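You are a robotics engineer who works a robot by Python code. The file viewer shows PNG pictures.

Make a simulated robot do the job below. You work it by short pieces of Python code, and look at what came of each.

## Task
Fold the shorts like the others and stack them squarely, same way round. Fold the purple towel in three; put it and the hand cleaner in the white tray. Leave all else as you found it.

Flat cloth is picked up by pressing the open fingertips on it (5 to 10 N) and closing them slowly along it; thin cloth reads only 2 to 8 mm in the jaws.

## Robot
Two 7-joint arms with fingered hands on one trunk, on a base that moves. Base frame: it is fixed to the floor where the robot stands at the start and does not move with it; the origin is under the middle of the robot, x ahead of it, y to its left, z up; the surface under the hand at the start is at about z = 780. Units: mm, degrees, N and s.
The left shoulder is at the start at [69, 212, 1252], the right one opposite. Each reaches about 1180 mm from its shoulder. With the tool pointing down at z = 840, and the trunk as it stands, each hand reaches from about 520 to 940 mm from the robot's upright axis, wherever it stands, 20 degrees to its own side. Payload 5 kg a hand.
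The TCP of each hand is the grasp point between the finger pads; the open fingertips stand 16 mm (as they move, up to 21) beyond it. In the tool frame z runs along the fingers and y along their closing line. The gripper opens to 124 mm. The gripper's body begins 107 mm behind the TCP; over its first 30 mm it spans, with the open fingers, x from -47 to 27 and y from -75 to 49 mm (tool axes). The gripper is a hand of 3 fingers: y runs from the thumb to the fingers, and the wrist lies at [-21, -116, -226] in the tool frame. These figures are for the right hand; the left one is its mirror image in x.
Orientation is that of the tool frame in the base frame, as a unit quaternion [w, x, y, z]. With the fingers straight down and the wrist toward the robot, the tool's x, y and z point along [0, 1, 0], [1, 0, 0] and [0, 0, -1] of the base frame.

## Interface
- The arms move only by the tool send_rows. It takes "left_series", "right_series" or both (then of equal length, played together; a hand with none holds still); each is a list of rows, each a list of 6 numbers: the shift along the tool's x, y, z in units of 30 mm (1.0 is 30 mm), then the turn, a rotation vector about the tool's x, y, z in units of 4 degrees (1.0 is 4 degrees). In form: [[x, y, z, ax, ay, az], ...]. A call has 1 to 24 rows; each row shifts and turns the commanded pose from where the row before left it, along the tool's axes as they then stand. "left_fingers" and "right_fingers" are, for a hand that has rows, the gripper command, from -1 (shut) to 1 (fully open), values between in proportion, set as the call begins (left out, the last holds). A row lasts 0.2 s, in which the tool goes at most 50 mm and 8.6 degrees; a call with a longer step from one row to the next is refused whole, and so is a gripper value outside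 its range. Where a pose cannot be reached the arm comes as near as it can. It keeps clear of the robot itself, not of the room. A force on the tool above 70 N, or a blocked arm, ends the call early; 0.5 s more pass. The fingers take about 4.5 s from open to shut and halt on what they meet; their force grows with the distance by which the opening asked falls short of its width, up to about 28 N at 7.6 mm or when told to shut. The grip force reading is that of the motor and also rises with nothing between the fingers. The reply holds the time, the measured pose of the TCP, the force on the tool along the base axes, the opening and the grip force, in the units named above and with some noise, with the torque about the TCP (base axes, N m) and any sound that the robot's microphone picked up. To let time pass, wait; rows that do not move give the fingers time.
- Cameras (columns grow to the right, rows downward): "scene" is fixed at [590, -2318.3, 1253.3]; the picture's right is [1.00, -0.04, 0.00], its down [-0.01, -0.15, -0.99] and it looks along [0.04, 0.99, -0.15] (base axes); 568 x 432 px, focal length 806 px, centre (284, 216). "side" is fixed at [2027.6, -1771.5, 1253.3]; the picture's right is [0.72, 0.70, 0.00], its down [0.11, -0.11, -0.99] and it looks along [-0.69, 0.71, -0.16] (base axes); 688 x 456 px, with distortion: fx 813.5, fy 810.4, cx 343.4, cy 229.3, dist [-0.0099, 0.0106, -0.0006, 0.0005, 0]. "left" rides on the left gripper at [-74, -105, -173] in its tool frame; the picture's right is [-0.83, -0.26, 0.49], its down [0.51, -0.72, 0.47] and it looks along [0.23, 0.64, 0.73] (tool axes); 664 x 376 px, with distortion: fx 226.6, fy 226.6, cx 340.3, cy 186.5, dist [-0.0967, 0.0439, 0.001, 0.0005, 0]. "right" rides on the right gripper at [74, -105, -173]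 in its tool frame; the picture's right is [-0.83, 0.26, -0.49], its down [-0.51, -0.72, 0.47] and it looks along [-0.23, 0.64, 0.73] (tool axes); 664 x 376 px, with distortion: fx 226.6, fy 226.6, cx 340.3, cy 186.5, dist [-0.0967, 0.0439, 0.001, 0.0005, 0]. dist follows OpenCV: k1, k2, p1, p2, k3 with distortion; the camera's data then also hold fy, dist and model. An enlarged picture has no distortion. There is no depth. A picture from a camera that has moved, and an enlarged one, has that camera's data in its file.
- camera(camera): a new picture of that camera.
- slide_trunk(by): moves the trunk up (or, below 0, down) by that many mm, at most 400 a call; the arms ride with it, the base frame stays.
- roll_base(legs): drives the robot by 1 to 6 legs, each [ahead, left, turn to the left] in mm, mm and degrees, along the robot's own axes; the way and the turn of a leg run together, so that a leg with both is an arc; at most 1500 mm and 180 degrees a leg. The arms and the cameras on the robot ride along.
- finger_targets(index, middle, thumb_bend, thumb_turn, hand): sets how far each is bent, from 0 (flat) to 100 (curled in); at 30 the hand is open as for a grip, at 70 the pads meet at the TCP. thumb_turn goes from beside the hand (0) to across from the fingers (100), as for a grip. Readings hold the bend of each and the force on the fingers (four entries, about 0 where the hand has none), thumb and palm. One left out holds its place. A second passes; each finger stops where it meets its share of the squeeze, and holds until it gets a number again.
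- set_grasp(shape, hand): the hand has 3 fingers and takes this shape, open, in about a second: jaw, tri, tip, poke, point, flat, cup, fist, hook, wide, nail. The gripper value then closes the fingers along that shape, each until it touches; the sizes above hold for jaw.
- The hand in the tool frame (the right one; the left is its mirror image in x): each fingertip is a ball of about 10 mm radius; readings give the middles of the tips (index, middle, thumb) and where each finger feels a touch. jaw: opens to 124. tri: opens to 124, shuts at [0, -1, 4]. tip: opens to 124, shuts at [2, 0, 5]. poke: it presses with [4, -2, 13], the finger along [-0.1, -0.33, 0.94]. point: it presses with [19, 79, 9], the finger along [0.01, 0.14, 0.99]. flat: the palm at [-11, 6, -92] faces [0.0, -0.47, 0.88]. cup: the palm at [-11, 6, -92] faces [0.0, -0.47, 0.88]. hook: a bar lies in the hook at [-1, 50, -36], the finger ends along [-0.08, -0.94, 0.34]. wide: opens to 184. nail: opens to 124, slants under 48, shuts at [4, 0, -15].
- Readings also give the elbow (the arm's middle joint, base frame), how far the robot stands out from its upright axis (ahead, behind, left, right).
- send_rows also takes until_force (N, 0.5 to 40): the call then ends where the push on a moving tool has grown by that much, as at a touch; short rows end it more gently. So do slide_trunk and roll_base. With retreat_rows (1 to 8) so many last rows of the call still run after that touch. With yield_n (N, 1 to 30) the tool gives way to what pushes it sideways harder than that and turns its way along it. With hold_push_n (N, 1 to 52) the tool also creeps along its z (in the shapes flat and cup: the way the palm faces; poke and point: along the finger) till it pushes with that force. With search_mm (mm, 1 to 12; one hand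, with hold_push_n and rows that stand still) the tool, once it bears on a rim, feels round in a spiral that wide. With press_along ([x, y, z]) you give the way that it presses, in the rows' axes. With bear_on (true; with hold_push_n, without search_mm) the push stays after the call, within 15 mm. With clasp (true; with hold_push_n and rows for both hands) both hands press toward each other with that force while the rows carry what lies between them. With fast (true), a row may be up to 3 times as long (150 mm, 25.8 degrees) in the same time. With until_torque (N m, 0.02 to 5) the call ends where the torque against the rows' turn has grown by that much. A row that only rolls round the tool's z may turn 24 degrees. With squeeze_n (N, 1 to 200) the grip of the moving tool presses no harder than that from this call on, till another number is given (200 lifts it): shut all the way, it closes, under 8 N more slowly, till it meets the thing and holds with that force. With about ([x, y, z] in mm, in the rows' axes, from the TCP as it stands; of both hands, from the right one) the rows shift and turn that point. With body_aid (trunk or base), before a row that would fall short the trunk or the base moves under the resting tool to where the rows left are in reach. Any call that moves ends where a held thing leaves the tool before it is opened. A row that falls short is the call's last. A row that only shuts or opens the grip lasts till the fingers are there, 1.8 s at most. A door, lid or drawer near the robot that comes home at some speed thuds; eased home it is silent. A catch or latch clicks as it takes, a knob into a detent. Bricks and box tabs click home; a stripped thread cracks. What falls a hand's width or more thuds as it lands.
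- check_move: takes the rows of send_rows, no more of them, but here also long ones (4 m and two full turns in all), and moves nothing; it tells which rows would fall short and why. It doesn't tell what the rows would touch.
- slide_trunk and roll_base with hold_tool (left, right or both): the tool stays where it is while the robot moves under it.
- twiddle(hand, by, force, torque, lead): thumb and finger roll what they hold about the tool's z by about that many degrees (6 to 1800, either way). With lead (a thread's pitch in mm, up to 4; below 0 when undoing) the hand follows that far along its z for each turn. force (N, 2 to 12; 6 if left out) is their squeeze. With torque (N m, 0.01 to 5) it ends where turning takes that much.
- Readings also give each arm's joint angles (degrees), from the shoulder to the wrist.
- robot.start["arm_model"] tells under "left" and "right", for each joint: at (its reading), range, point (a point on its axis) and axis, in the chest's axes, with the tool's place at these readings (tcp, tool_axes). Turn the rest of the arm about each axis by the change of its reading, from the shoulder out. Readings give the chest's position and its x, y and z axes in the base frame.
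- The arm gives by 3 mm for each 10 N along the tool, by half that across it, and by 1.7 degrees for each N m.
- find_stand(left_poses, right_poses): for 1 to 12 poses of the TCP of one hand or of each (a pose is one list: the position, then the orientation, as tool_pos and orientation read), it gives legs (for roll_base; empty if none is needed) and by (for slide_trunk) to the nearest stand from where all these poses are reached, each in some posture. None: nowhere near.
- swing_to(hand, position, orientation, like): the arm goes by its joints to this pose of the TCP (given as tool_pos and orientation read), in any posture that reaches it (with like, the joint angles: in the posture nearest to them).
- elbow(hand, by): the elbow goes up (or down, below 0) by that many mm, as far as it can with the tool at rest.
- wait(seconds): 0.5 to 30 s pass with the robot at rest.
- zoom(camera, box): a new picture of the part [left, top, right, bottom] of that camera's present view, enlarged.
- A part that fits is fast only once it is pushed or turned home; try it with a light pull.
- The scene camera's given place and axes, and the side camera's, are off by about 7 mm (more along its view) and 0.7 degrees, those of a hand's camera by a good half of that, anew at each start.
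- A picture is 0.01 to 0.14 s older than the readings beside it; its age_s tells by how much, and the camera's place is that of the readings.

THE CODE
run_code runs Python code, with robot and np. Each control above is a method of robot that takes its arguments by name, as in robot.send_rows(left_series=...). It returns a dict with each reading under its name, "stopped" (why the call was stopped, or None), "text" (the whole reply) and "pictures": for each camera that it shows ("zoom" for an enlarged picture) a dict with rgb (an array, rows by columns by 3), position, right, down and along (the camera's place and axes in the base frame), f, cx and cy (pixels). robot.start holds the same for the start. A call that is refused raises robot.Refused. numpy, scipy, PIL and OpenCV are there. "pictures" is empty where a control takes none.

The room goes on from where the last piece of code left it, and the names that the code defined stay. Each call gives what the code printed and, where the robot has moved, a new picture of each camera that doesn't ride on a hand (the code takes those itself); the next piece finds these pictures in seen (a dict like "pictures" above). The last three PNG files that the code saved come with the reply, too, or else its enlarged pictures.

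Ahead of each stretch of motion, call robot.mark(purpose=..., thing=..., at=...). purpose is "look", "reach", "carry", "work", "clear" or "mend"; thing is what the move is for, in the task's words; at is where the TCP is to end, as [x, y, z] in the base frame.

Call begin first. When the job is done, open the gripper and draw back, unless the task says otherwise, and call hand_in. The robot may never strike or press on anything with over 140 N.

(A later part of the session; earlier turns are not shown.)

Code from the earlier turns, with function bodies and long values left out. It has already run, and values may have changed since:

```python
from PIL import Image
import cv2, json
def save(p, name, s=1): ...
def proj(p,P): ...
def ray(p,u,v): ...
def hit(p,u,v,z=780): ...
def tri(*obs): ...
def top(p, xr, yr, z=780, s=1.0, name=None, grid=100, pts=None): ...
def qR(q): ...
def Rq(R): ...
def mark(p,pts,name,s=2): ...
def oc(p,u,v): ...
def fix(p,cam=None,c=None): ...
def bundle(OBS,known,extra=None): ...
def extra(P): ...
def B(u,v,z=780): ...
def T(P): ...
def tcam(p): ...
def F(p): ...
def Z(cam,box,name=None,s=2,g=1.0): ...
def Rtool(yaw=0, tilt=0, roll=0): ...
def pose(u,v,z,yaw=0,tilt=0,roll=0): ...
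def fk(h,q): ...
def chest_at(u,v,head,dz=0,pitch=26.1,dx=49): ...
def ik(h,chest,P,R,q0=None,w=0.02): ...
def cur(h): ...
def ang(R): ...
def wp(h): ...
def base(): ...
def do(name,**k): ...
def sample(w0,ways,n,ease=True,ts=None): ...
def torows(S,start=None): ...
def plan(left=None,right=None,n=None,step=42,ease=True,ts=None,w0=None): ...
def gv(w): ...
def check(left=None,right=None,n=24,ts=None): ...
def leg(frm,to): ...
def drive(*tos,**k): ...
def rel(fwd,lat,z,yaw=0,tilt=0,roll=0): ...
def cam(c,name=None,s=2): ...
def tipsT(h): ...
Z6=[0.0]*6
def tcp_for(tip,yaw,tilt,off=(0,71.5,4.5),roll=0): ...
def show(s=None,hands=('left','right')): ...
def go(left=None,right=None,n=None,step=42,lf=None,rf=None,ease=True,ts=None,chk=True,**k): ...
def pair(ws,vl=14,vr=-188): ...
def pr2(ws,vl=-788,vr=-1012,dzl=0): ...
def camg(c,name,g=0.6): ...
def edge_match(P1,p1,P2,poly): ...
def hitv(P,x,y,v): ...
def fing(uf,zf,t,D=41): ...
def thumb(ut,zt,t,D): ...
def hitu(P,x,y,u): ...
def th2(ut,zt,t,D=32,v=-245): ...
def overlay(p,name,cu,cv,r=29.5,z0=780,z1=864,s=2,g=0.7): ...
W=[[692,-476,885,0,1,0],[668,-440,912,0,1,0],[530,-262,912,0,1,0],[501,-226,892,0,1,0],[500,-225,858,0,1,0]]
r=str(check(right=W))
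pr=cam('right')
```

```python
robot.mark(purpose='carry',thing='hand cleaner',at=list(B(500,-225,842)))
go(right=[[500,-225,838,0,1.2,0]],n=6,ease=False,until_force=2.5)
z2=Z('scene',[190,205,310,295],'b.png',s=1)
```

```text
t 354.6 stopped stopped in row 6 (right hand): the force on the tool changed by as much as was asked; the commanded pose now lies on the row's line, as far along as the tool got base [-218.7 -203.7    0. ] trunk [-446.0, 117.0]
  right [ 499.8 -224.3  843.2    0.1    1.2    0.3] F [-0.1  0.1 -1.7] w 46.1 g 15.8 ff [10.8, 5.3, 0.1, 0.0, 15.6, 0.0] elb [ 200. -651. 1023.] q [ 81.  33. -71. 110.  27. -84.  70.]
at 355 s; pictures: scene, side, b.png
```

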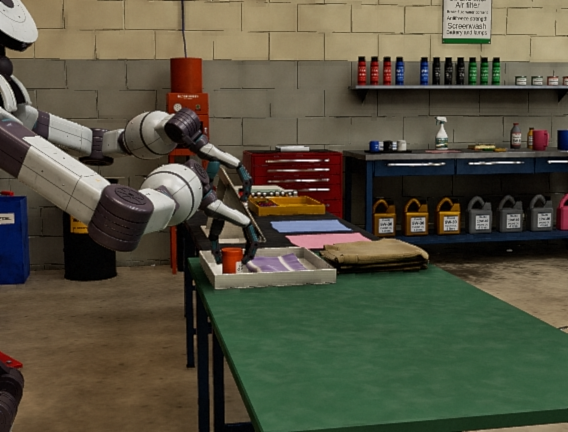

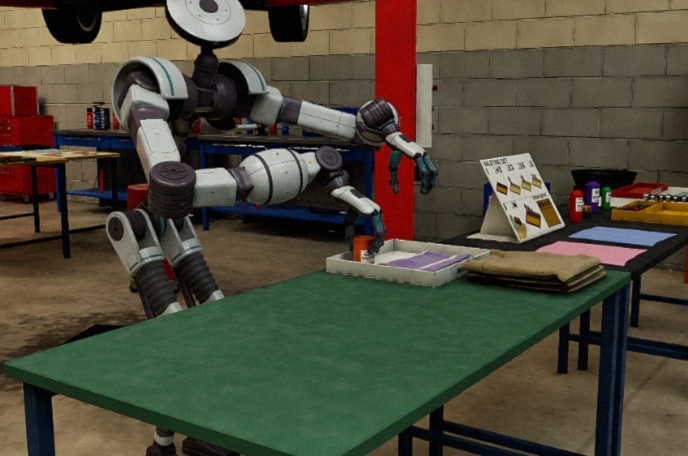

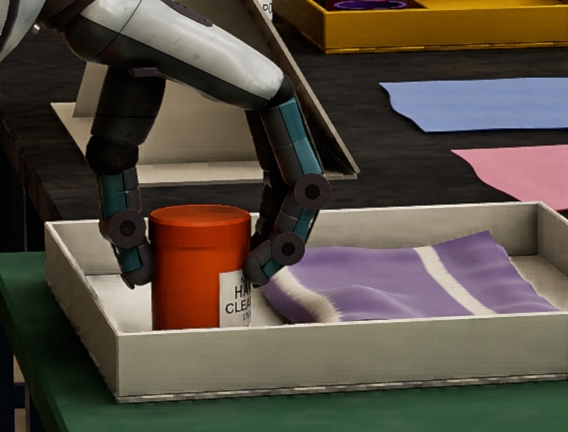

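```python
robot.mark(purpose='clear',thing='hand cleaner',at=list(B(500,-225,905)))
do('send_rows',right_series=[[0,0,0.03,0,0,0],Z6,Z6,Z6,Z6,Z6],right_fingers=gv(76))
print(tipsT('right'))
z2=Z('scene',[190,205,310,295],'b.png',s=1)
```

```text
[array([ 546.40529331, -216.12098546,  837.36403199]), array([ 546.55977193, -240.62191061,  837.53953995]), array([ 450.09325075, -224.96339873,  837.82466854])]
at 357 s; pictures: scene, side, b.png
```

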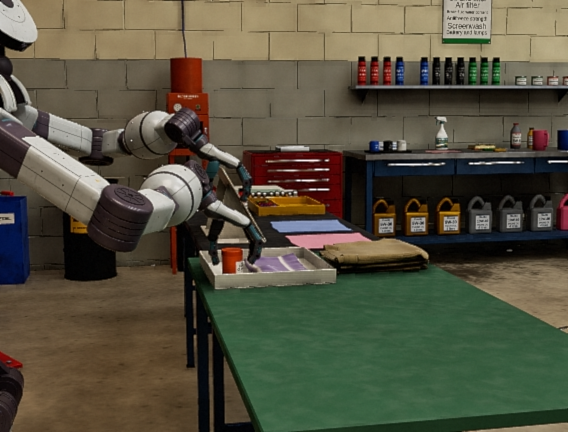

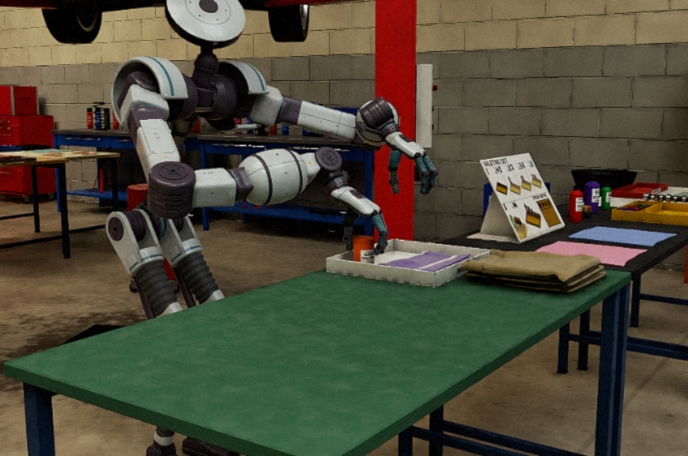

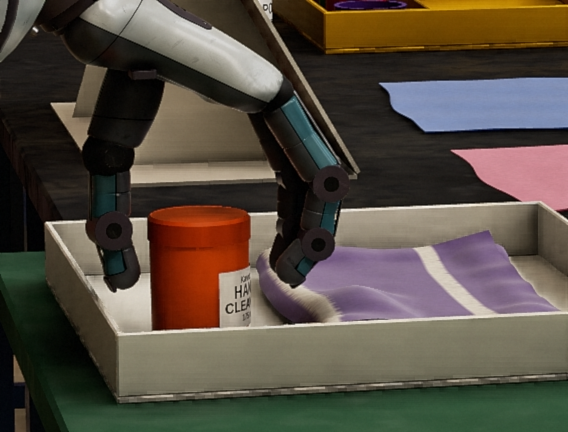

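```python
W=[[499.5,-225,895,0,1.2,0],[502,-245,950,0,3,0],[510,-290,990,0,4,0]]
r=str(check(right=W)); assert r.startswith('every row'), r
robot.mark(purpose='clear',thing='hand cleaner',at=list(B(510,-290,990)))
go(right=W,n=8)
pr=camg('right','r.png',0.8)
z2=Z('scene',[190,215,350,305],'b.png',s=2)
z1=Z('side',[315,215,485,305],'a.png',s=2)
```

```text
t 359.1 stopped None base [-218.7 -203.7    0. ] trunk [-446.0, 117.0]
  right [ 510.  -289.2  990.3    0.2    4.1   -0.1] F [-0.3  0.4 -0.3] w 75.2 g 0.0 ff [0.1, 0.1, 0.0, 0.1, 0.1, 0.1] elb [ 201. -699. 1091.] q [ 89.  40. -63. 117.  37. -90.  64.]
at 359 s; pictures: scene, side, r.png, b.png, a.png
```

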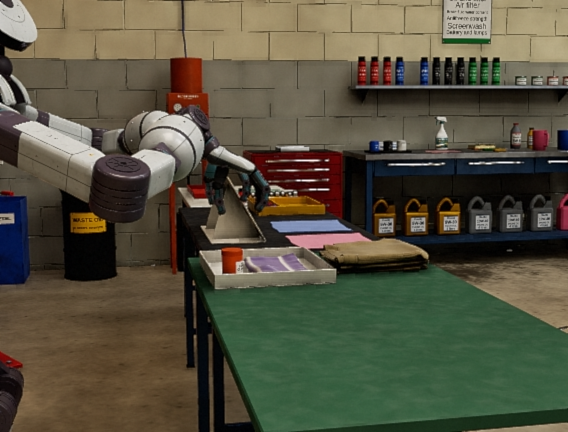

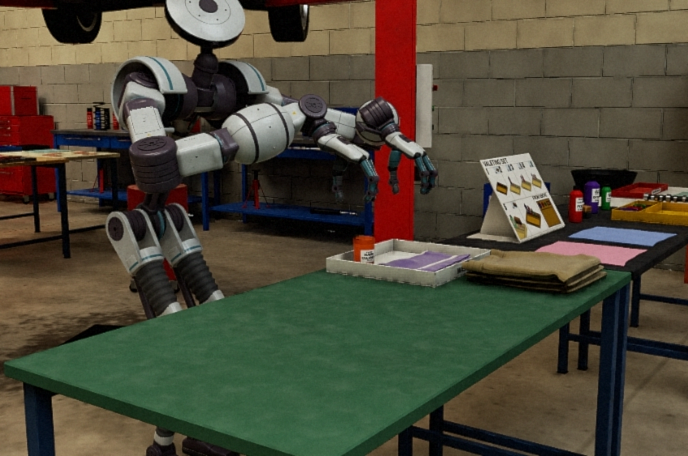

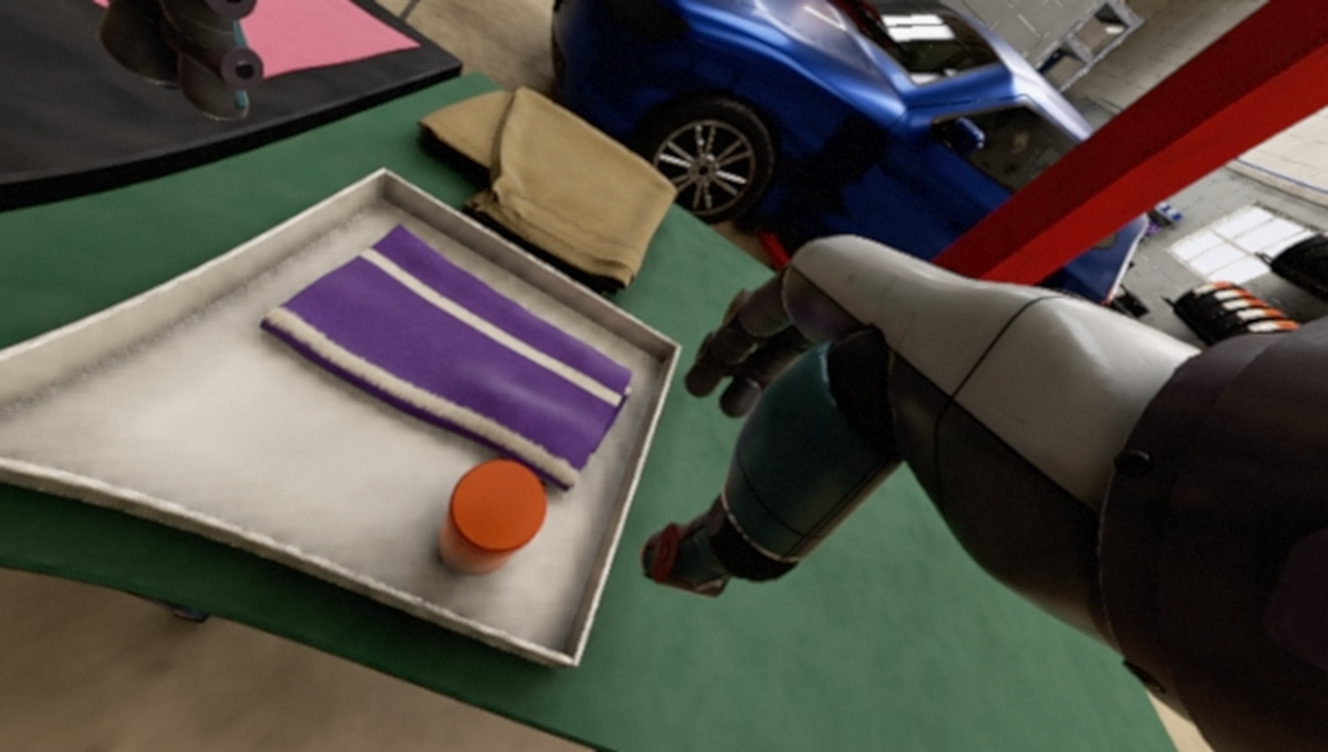

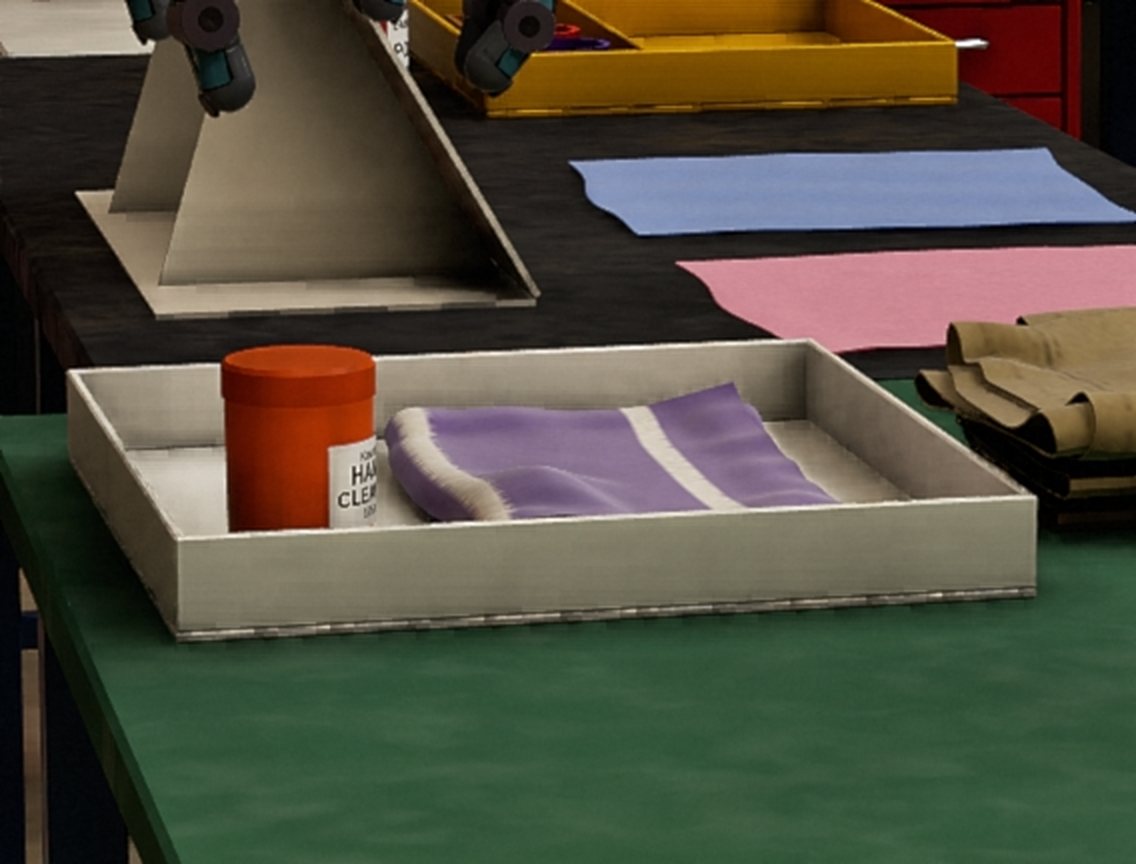

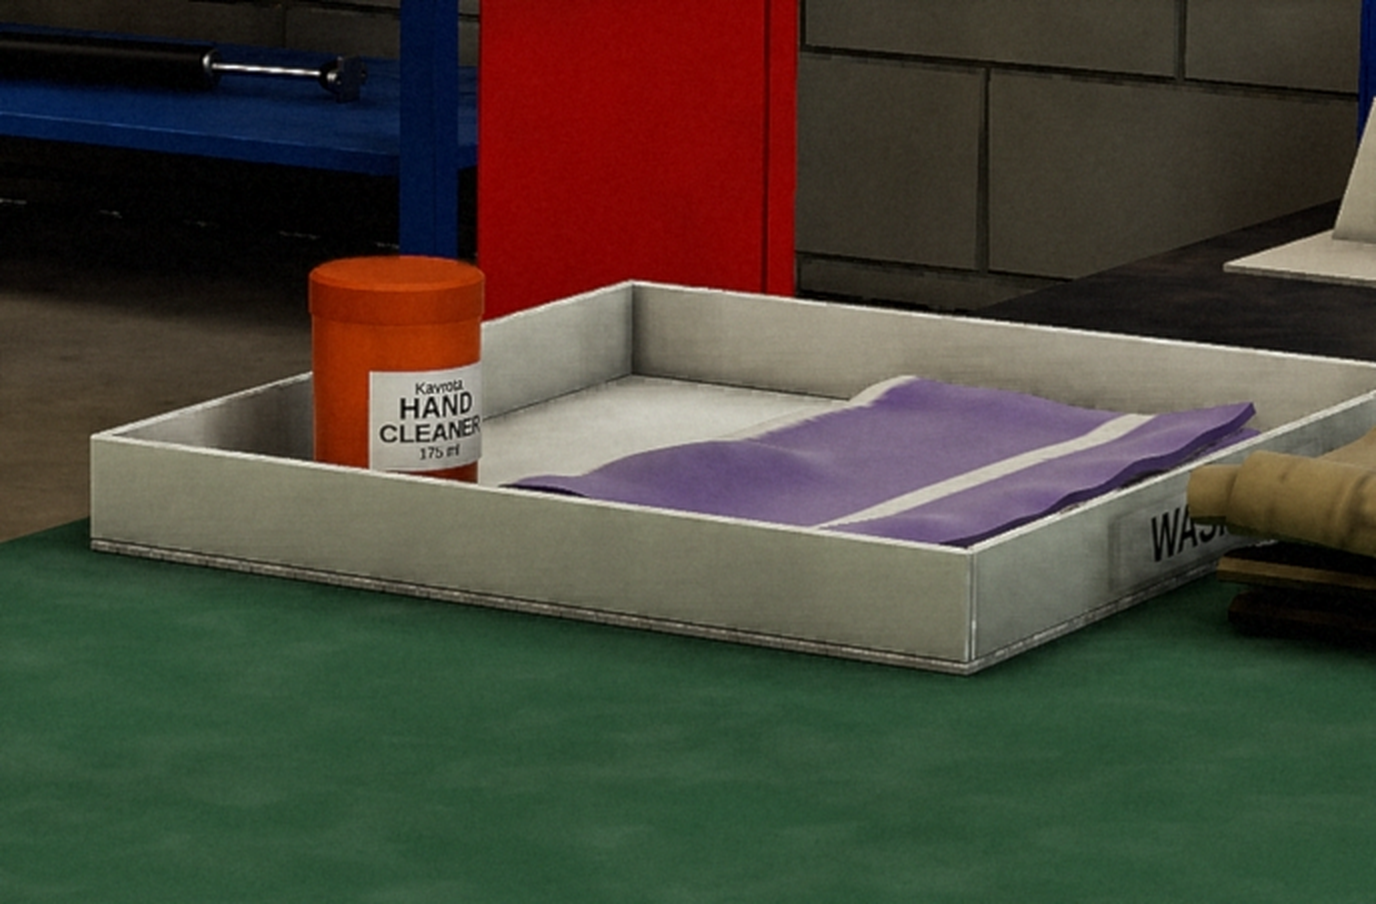

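```python
z2=Z('scene',[310,215,440,295],'b.png',s=2,g=0.7)
z1=Z('side',[455,225,625,315],'a.png',s=2,g=0.7)
a=robot.start['pictures']['side']['rgb']; b=cam('side')['rgb']
c=robot.start['pictures']['scene']['rgb']; d=cam('scene')['rgb']
A=np.vstack([a[130:330,300:688],b[130:330,300:688]]); C=np.vstack([c[130:330,170:470],d[130:330,170:470]])
Image.fromarray(cv2.resize(np.hstack([A,C]),None,fx=2.2,fy=2.2,interpolation=cv2.INTER_CUBIC)).save('c.png')
```

```text
at 359 s; pictures: b.png, a.png, c.png
```

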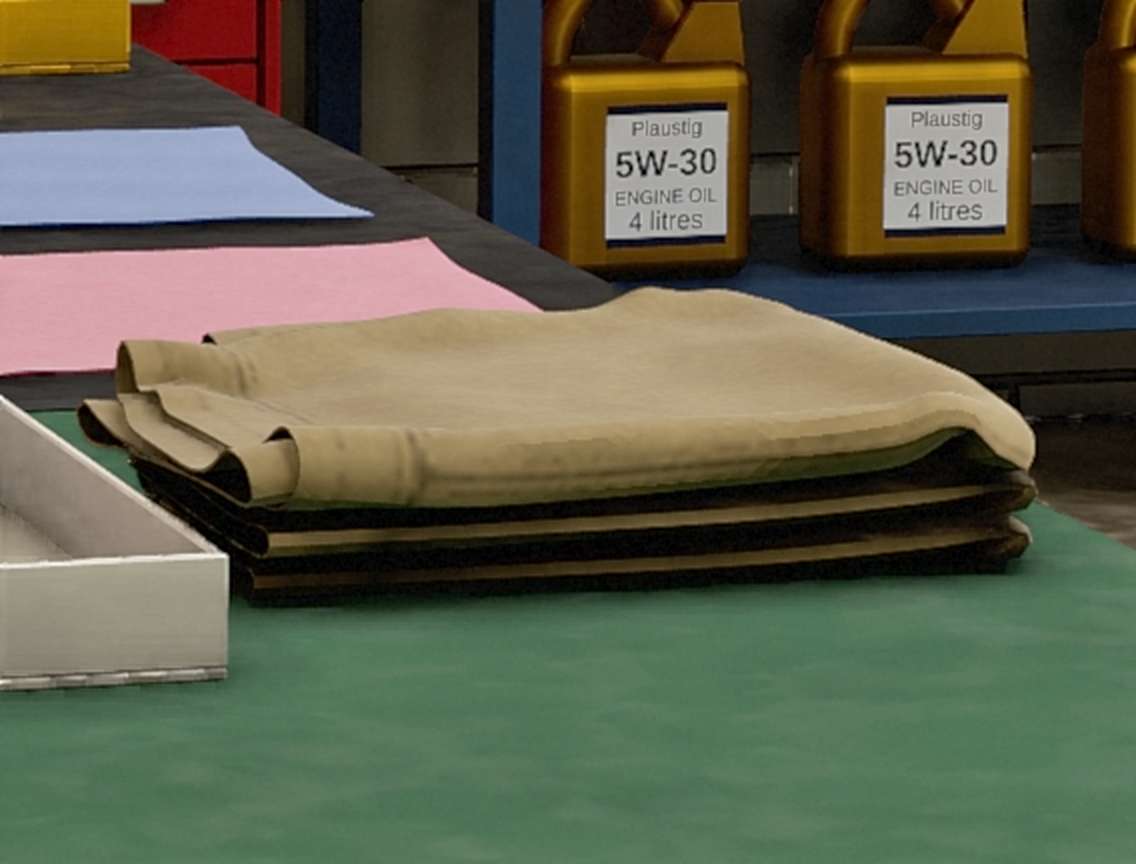

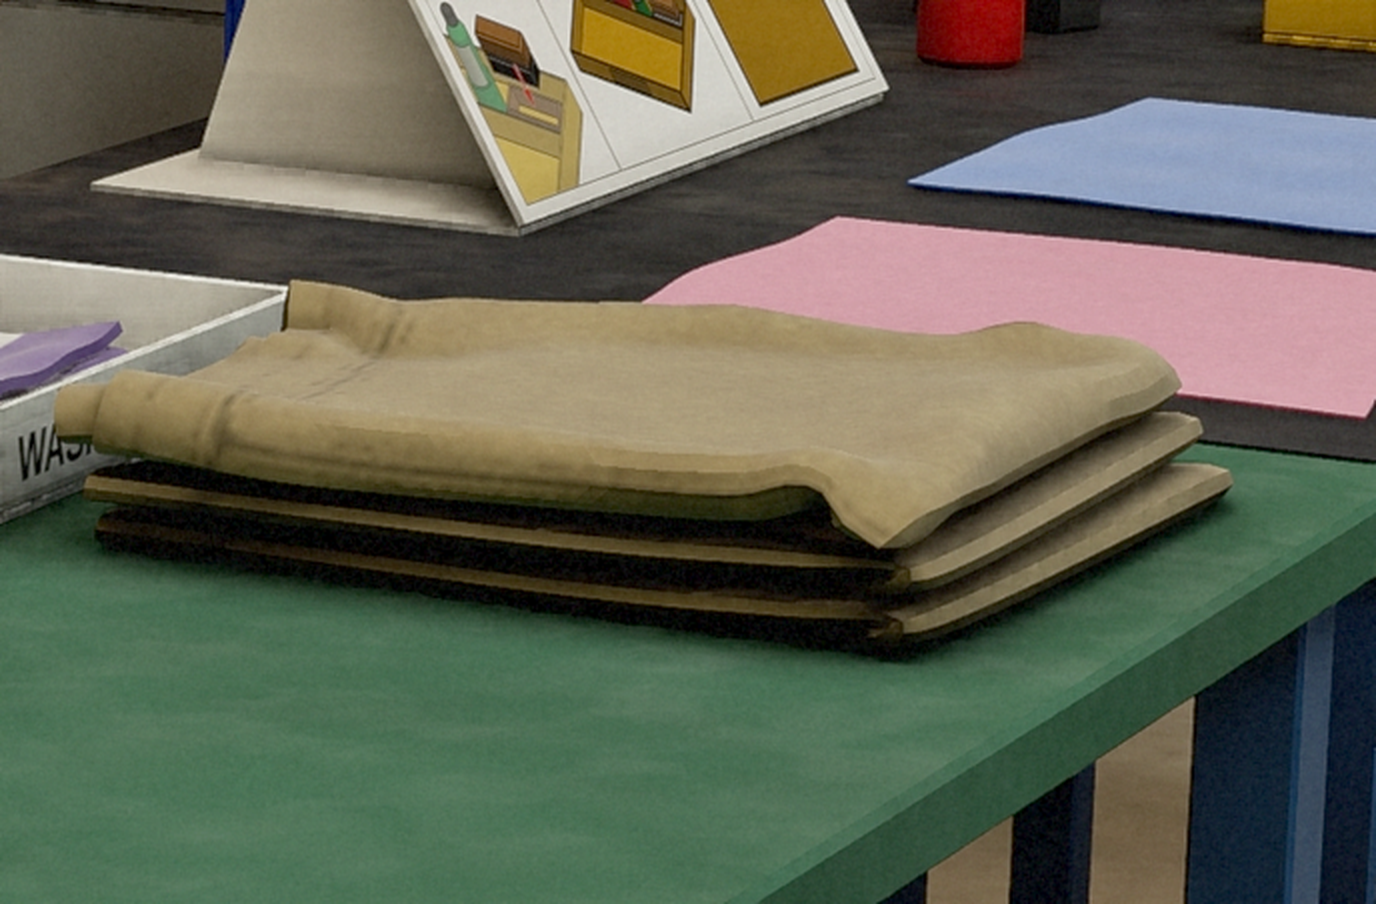

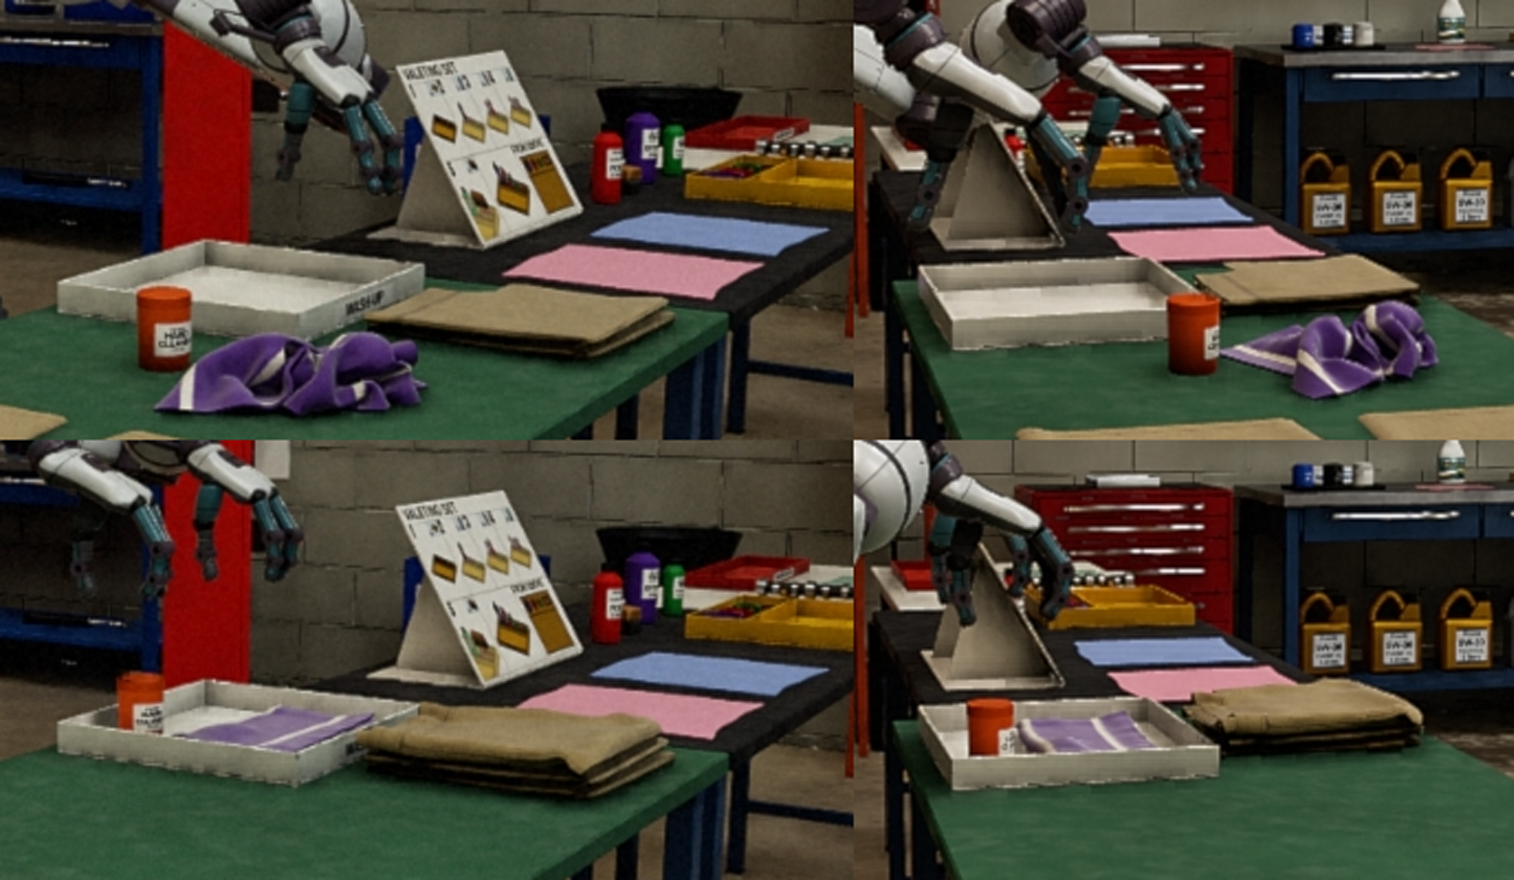

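Request:
hand_in()

```text
Handed in.
```

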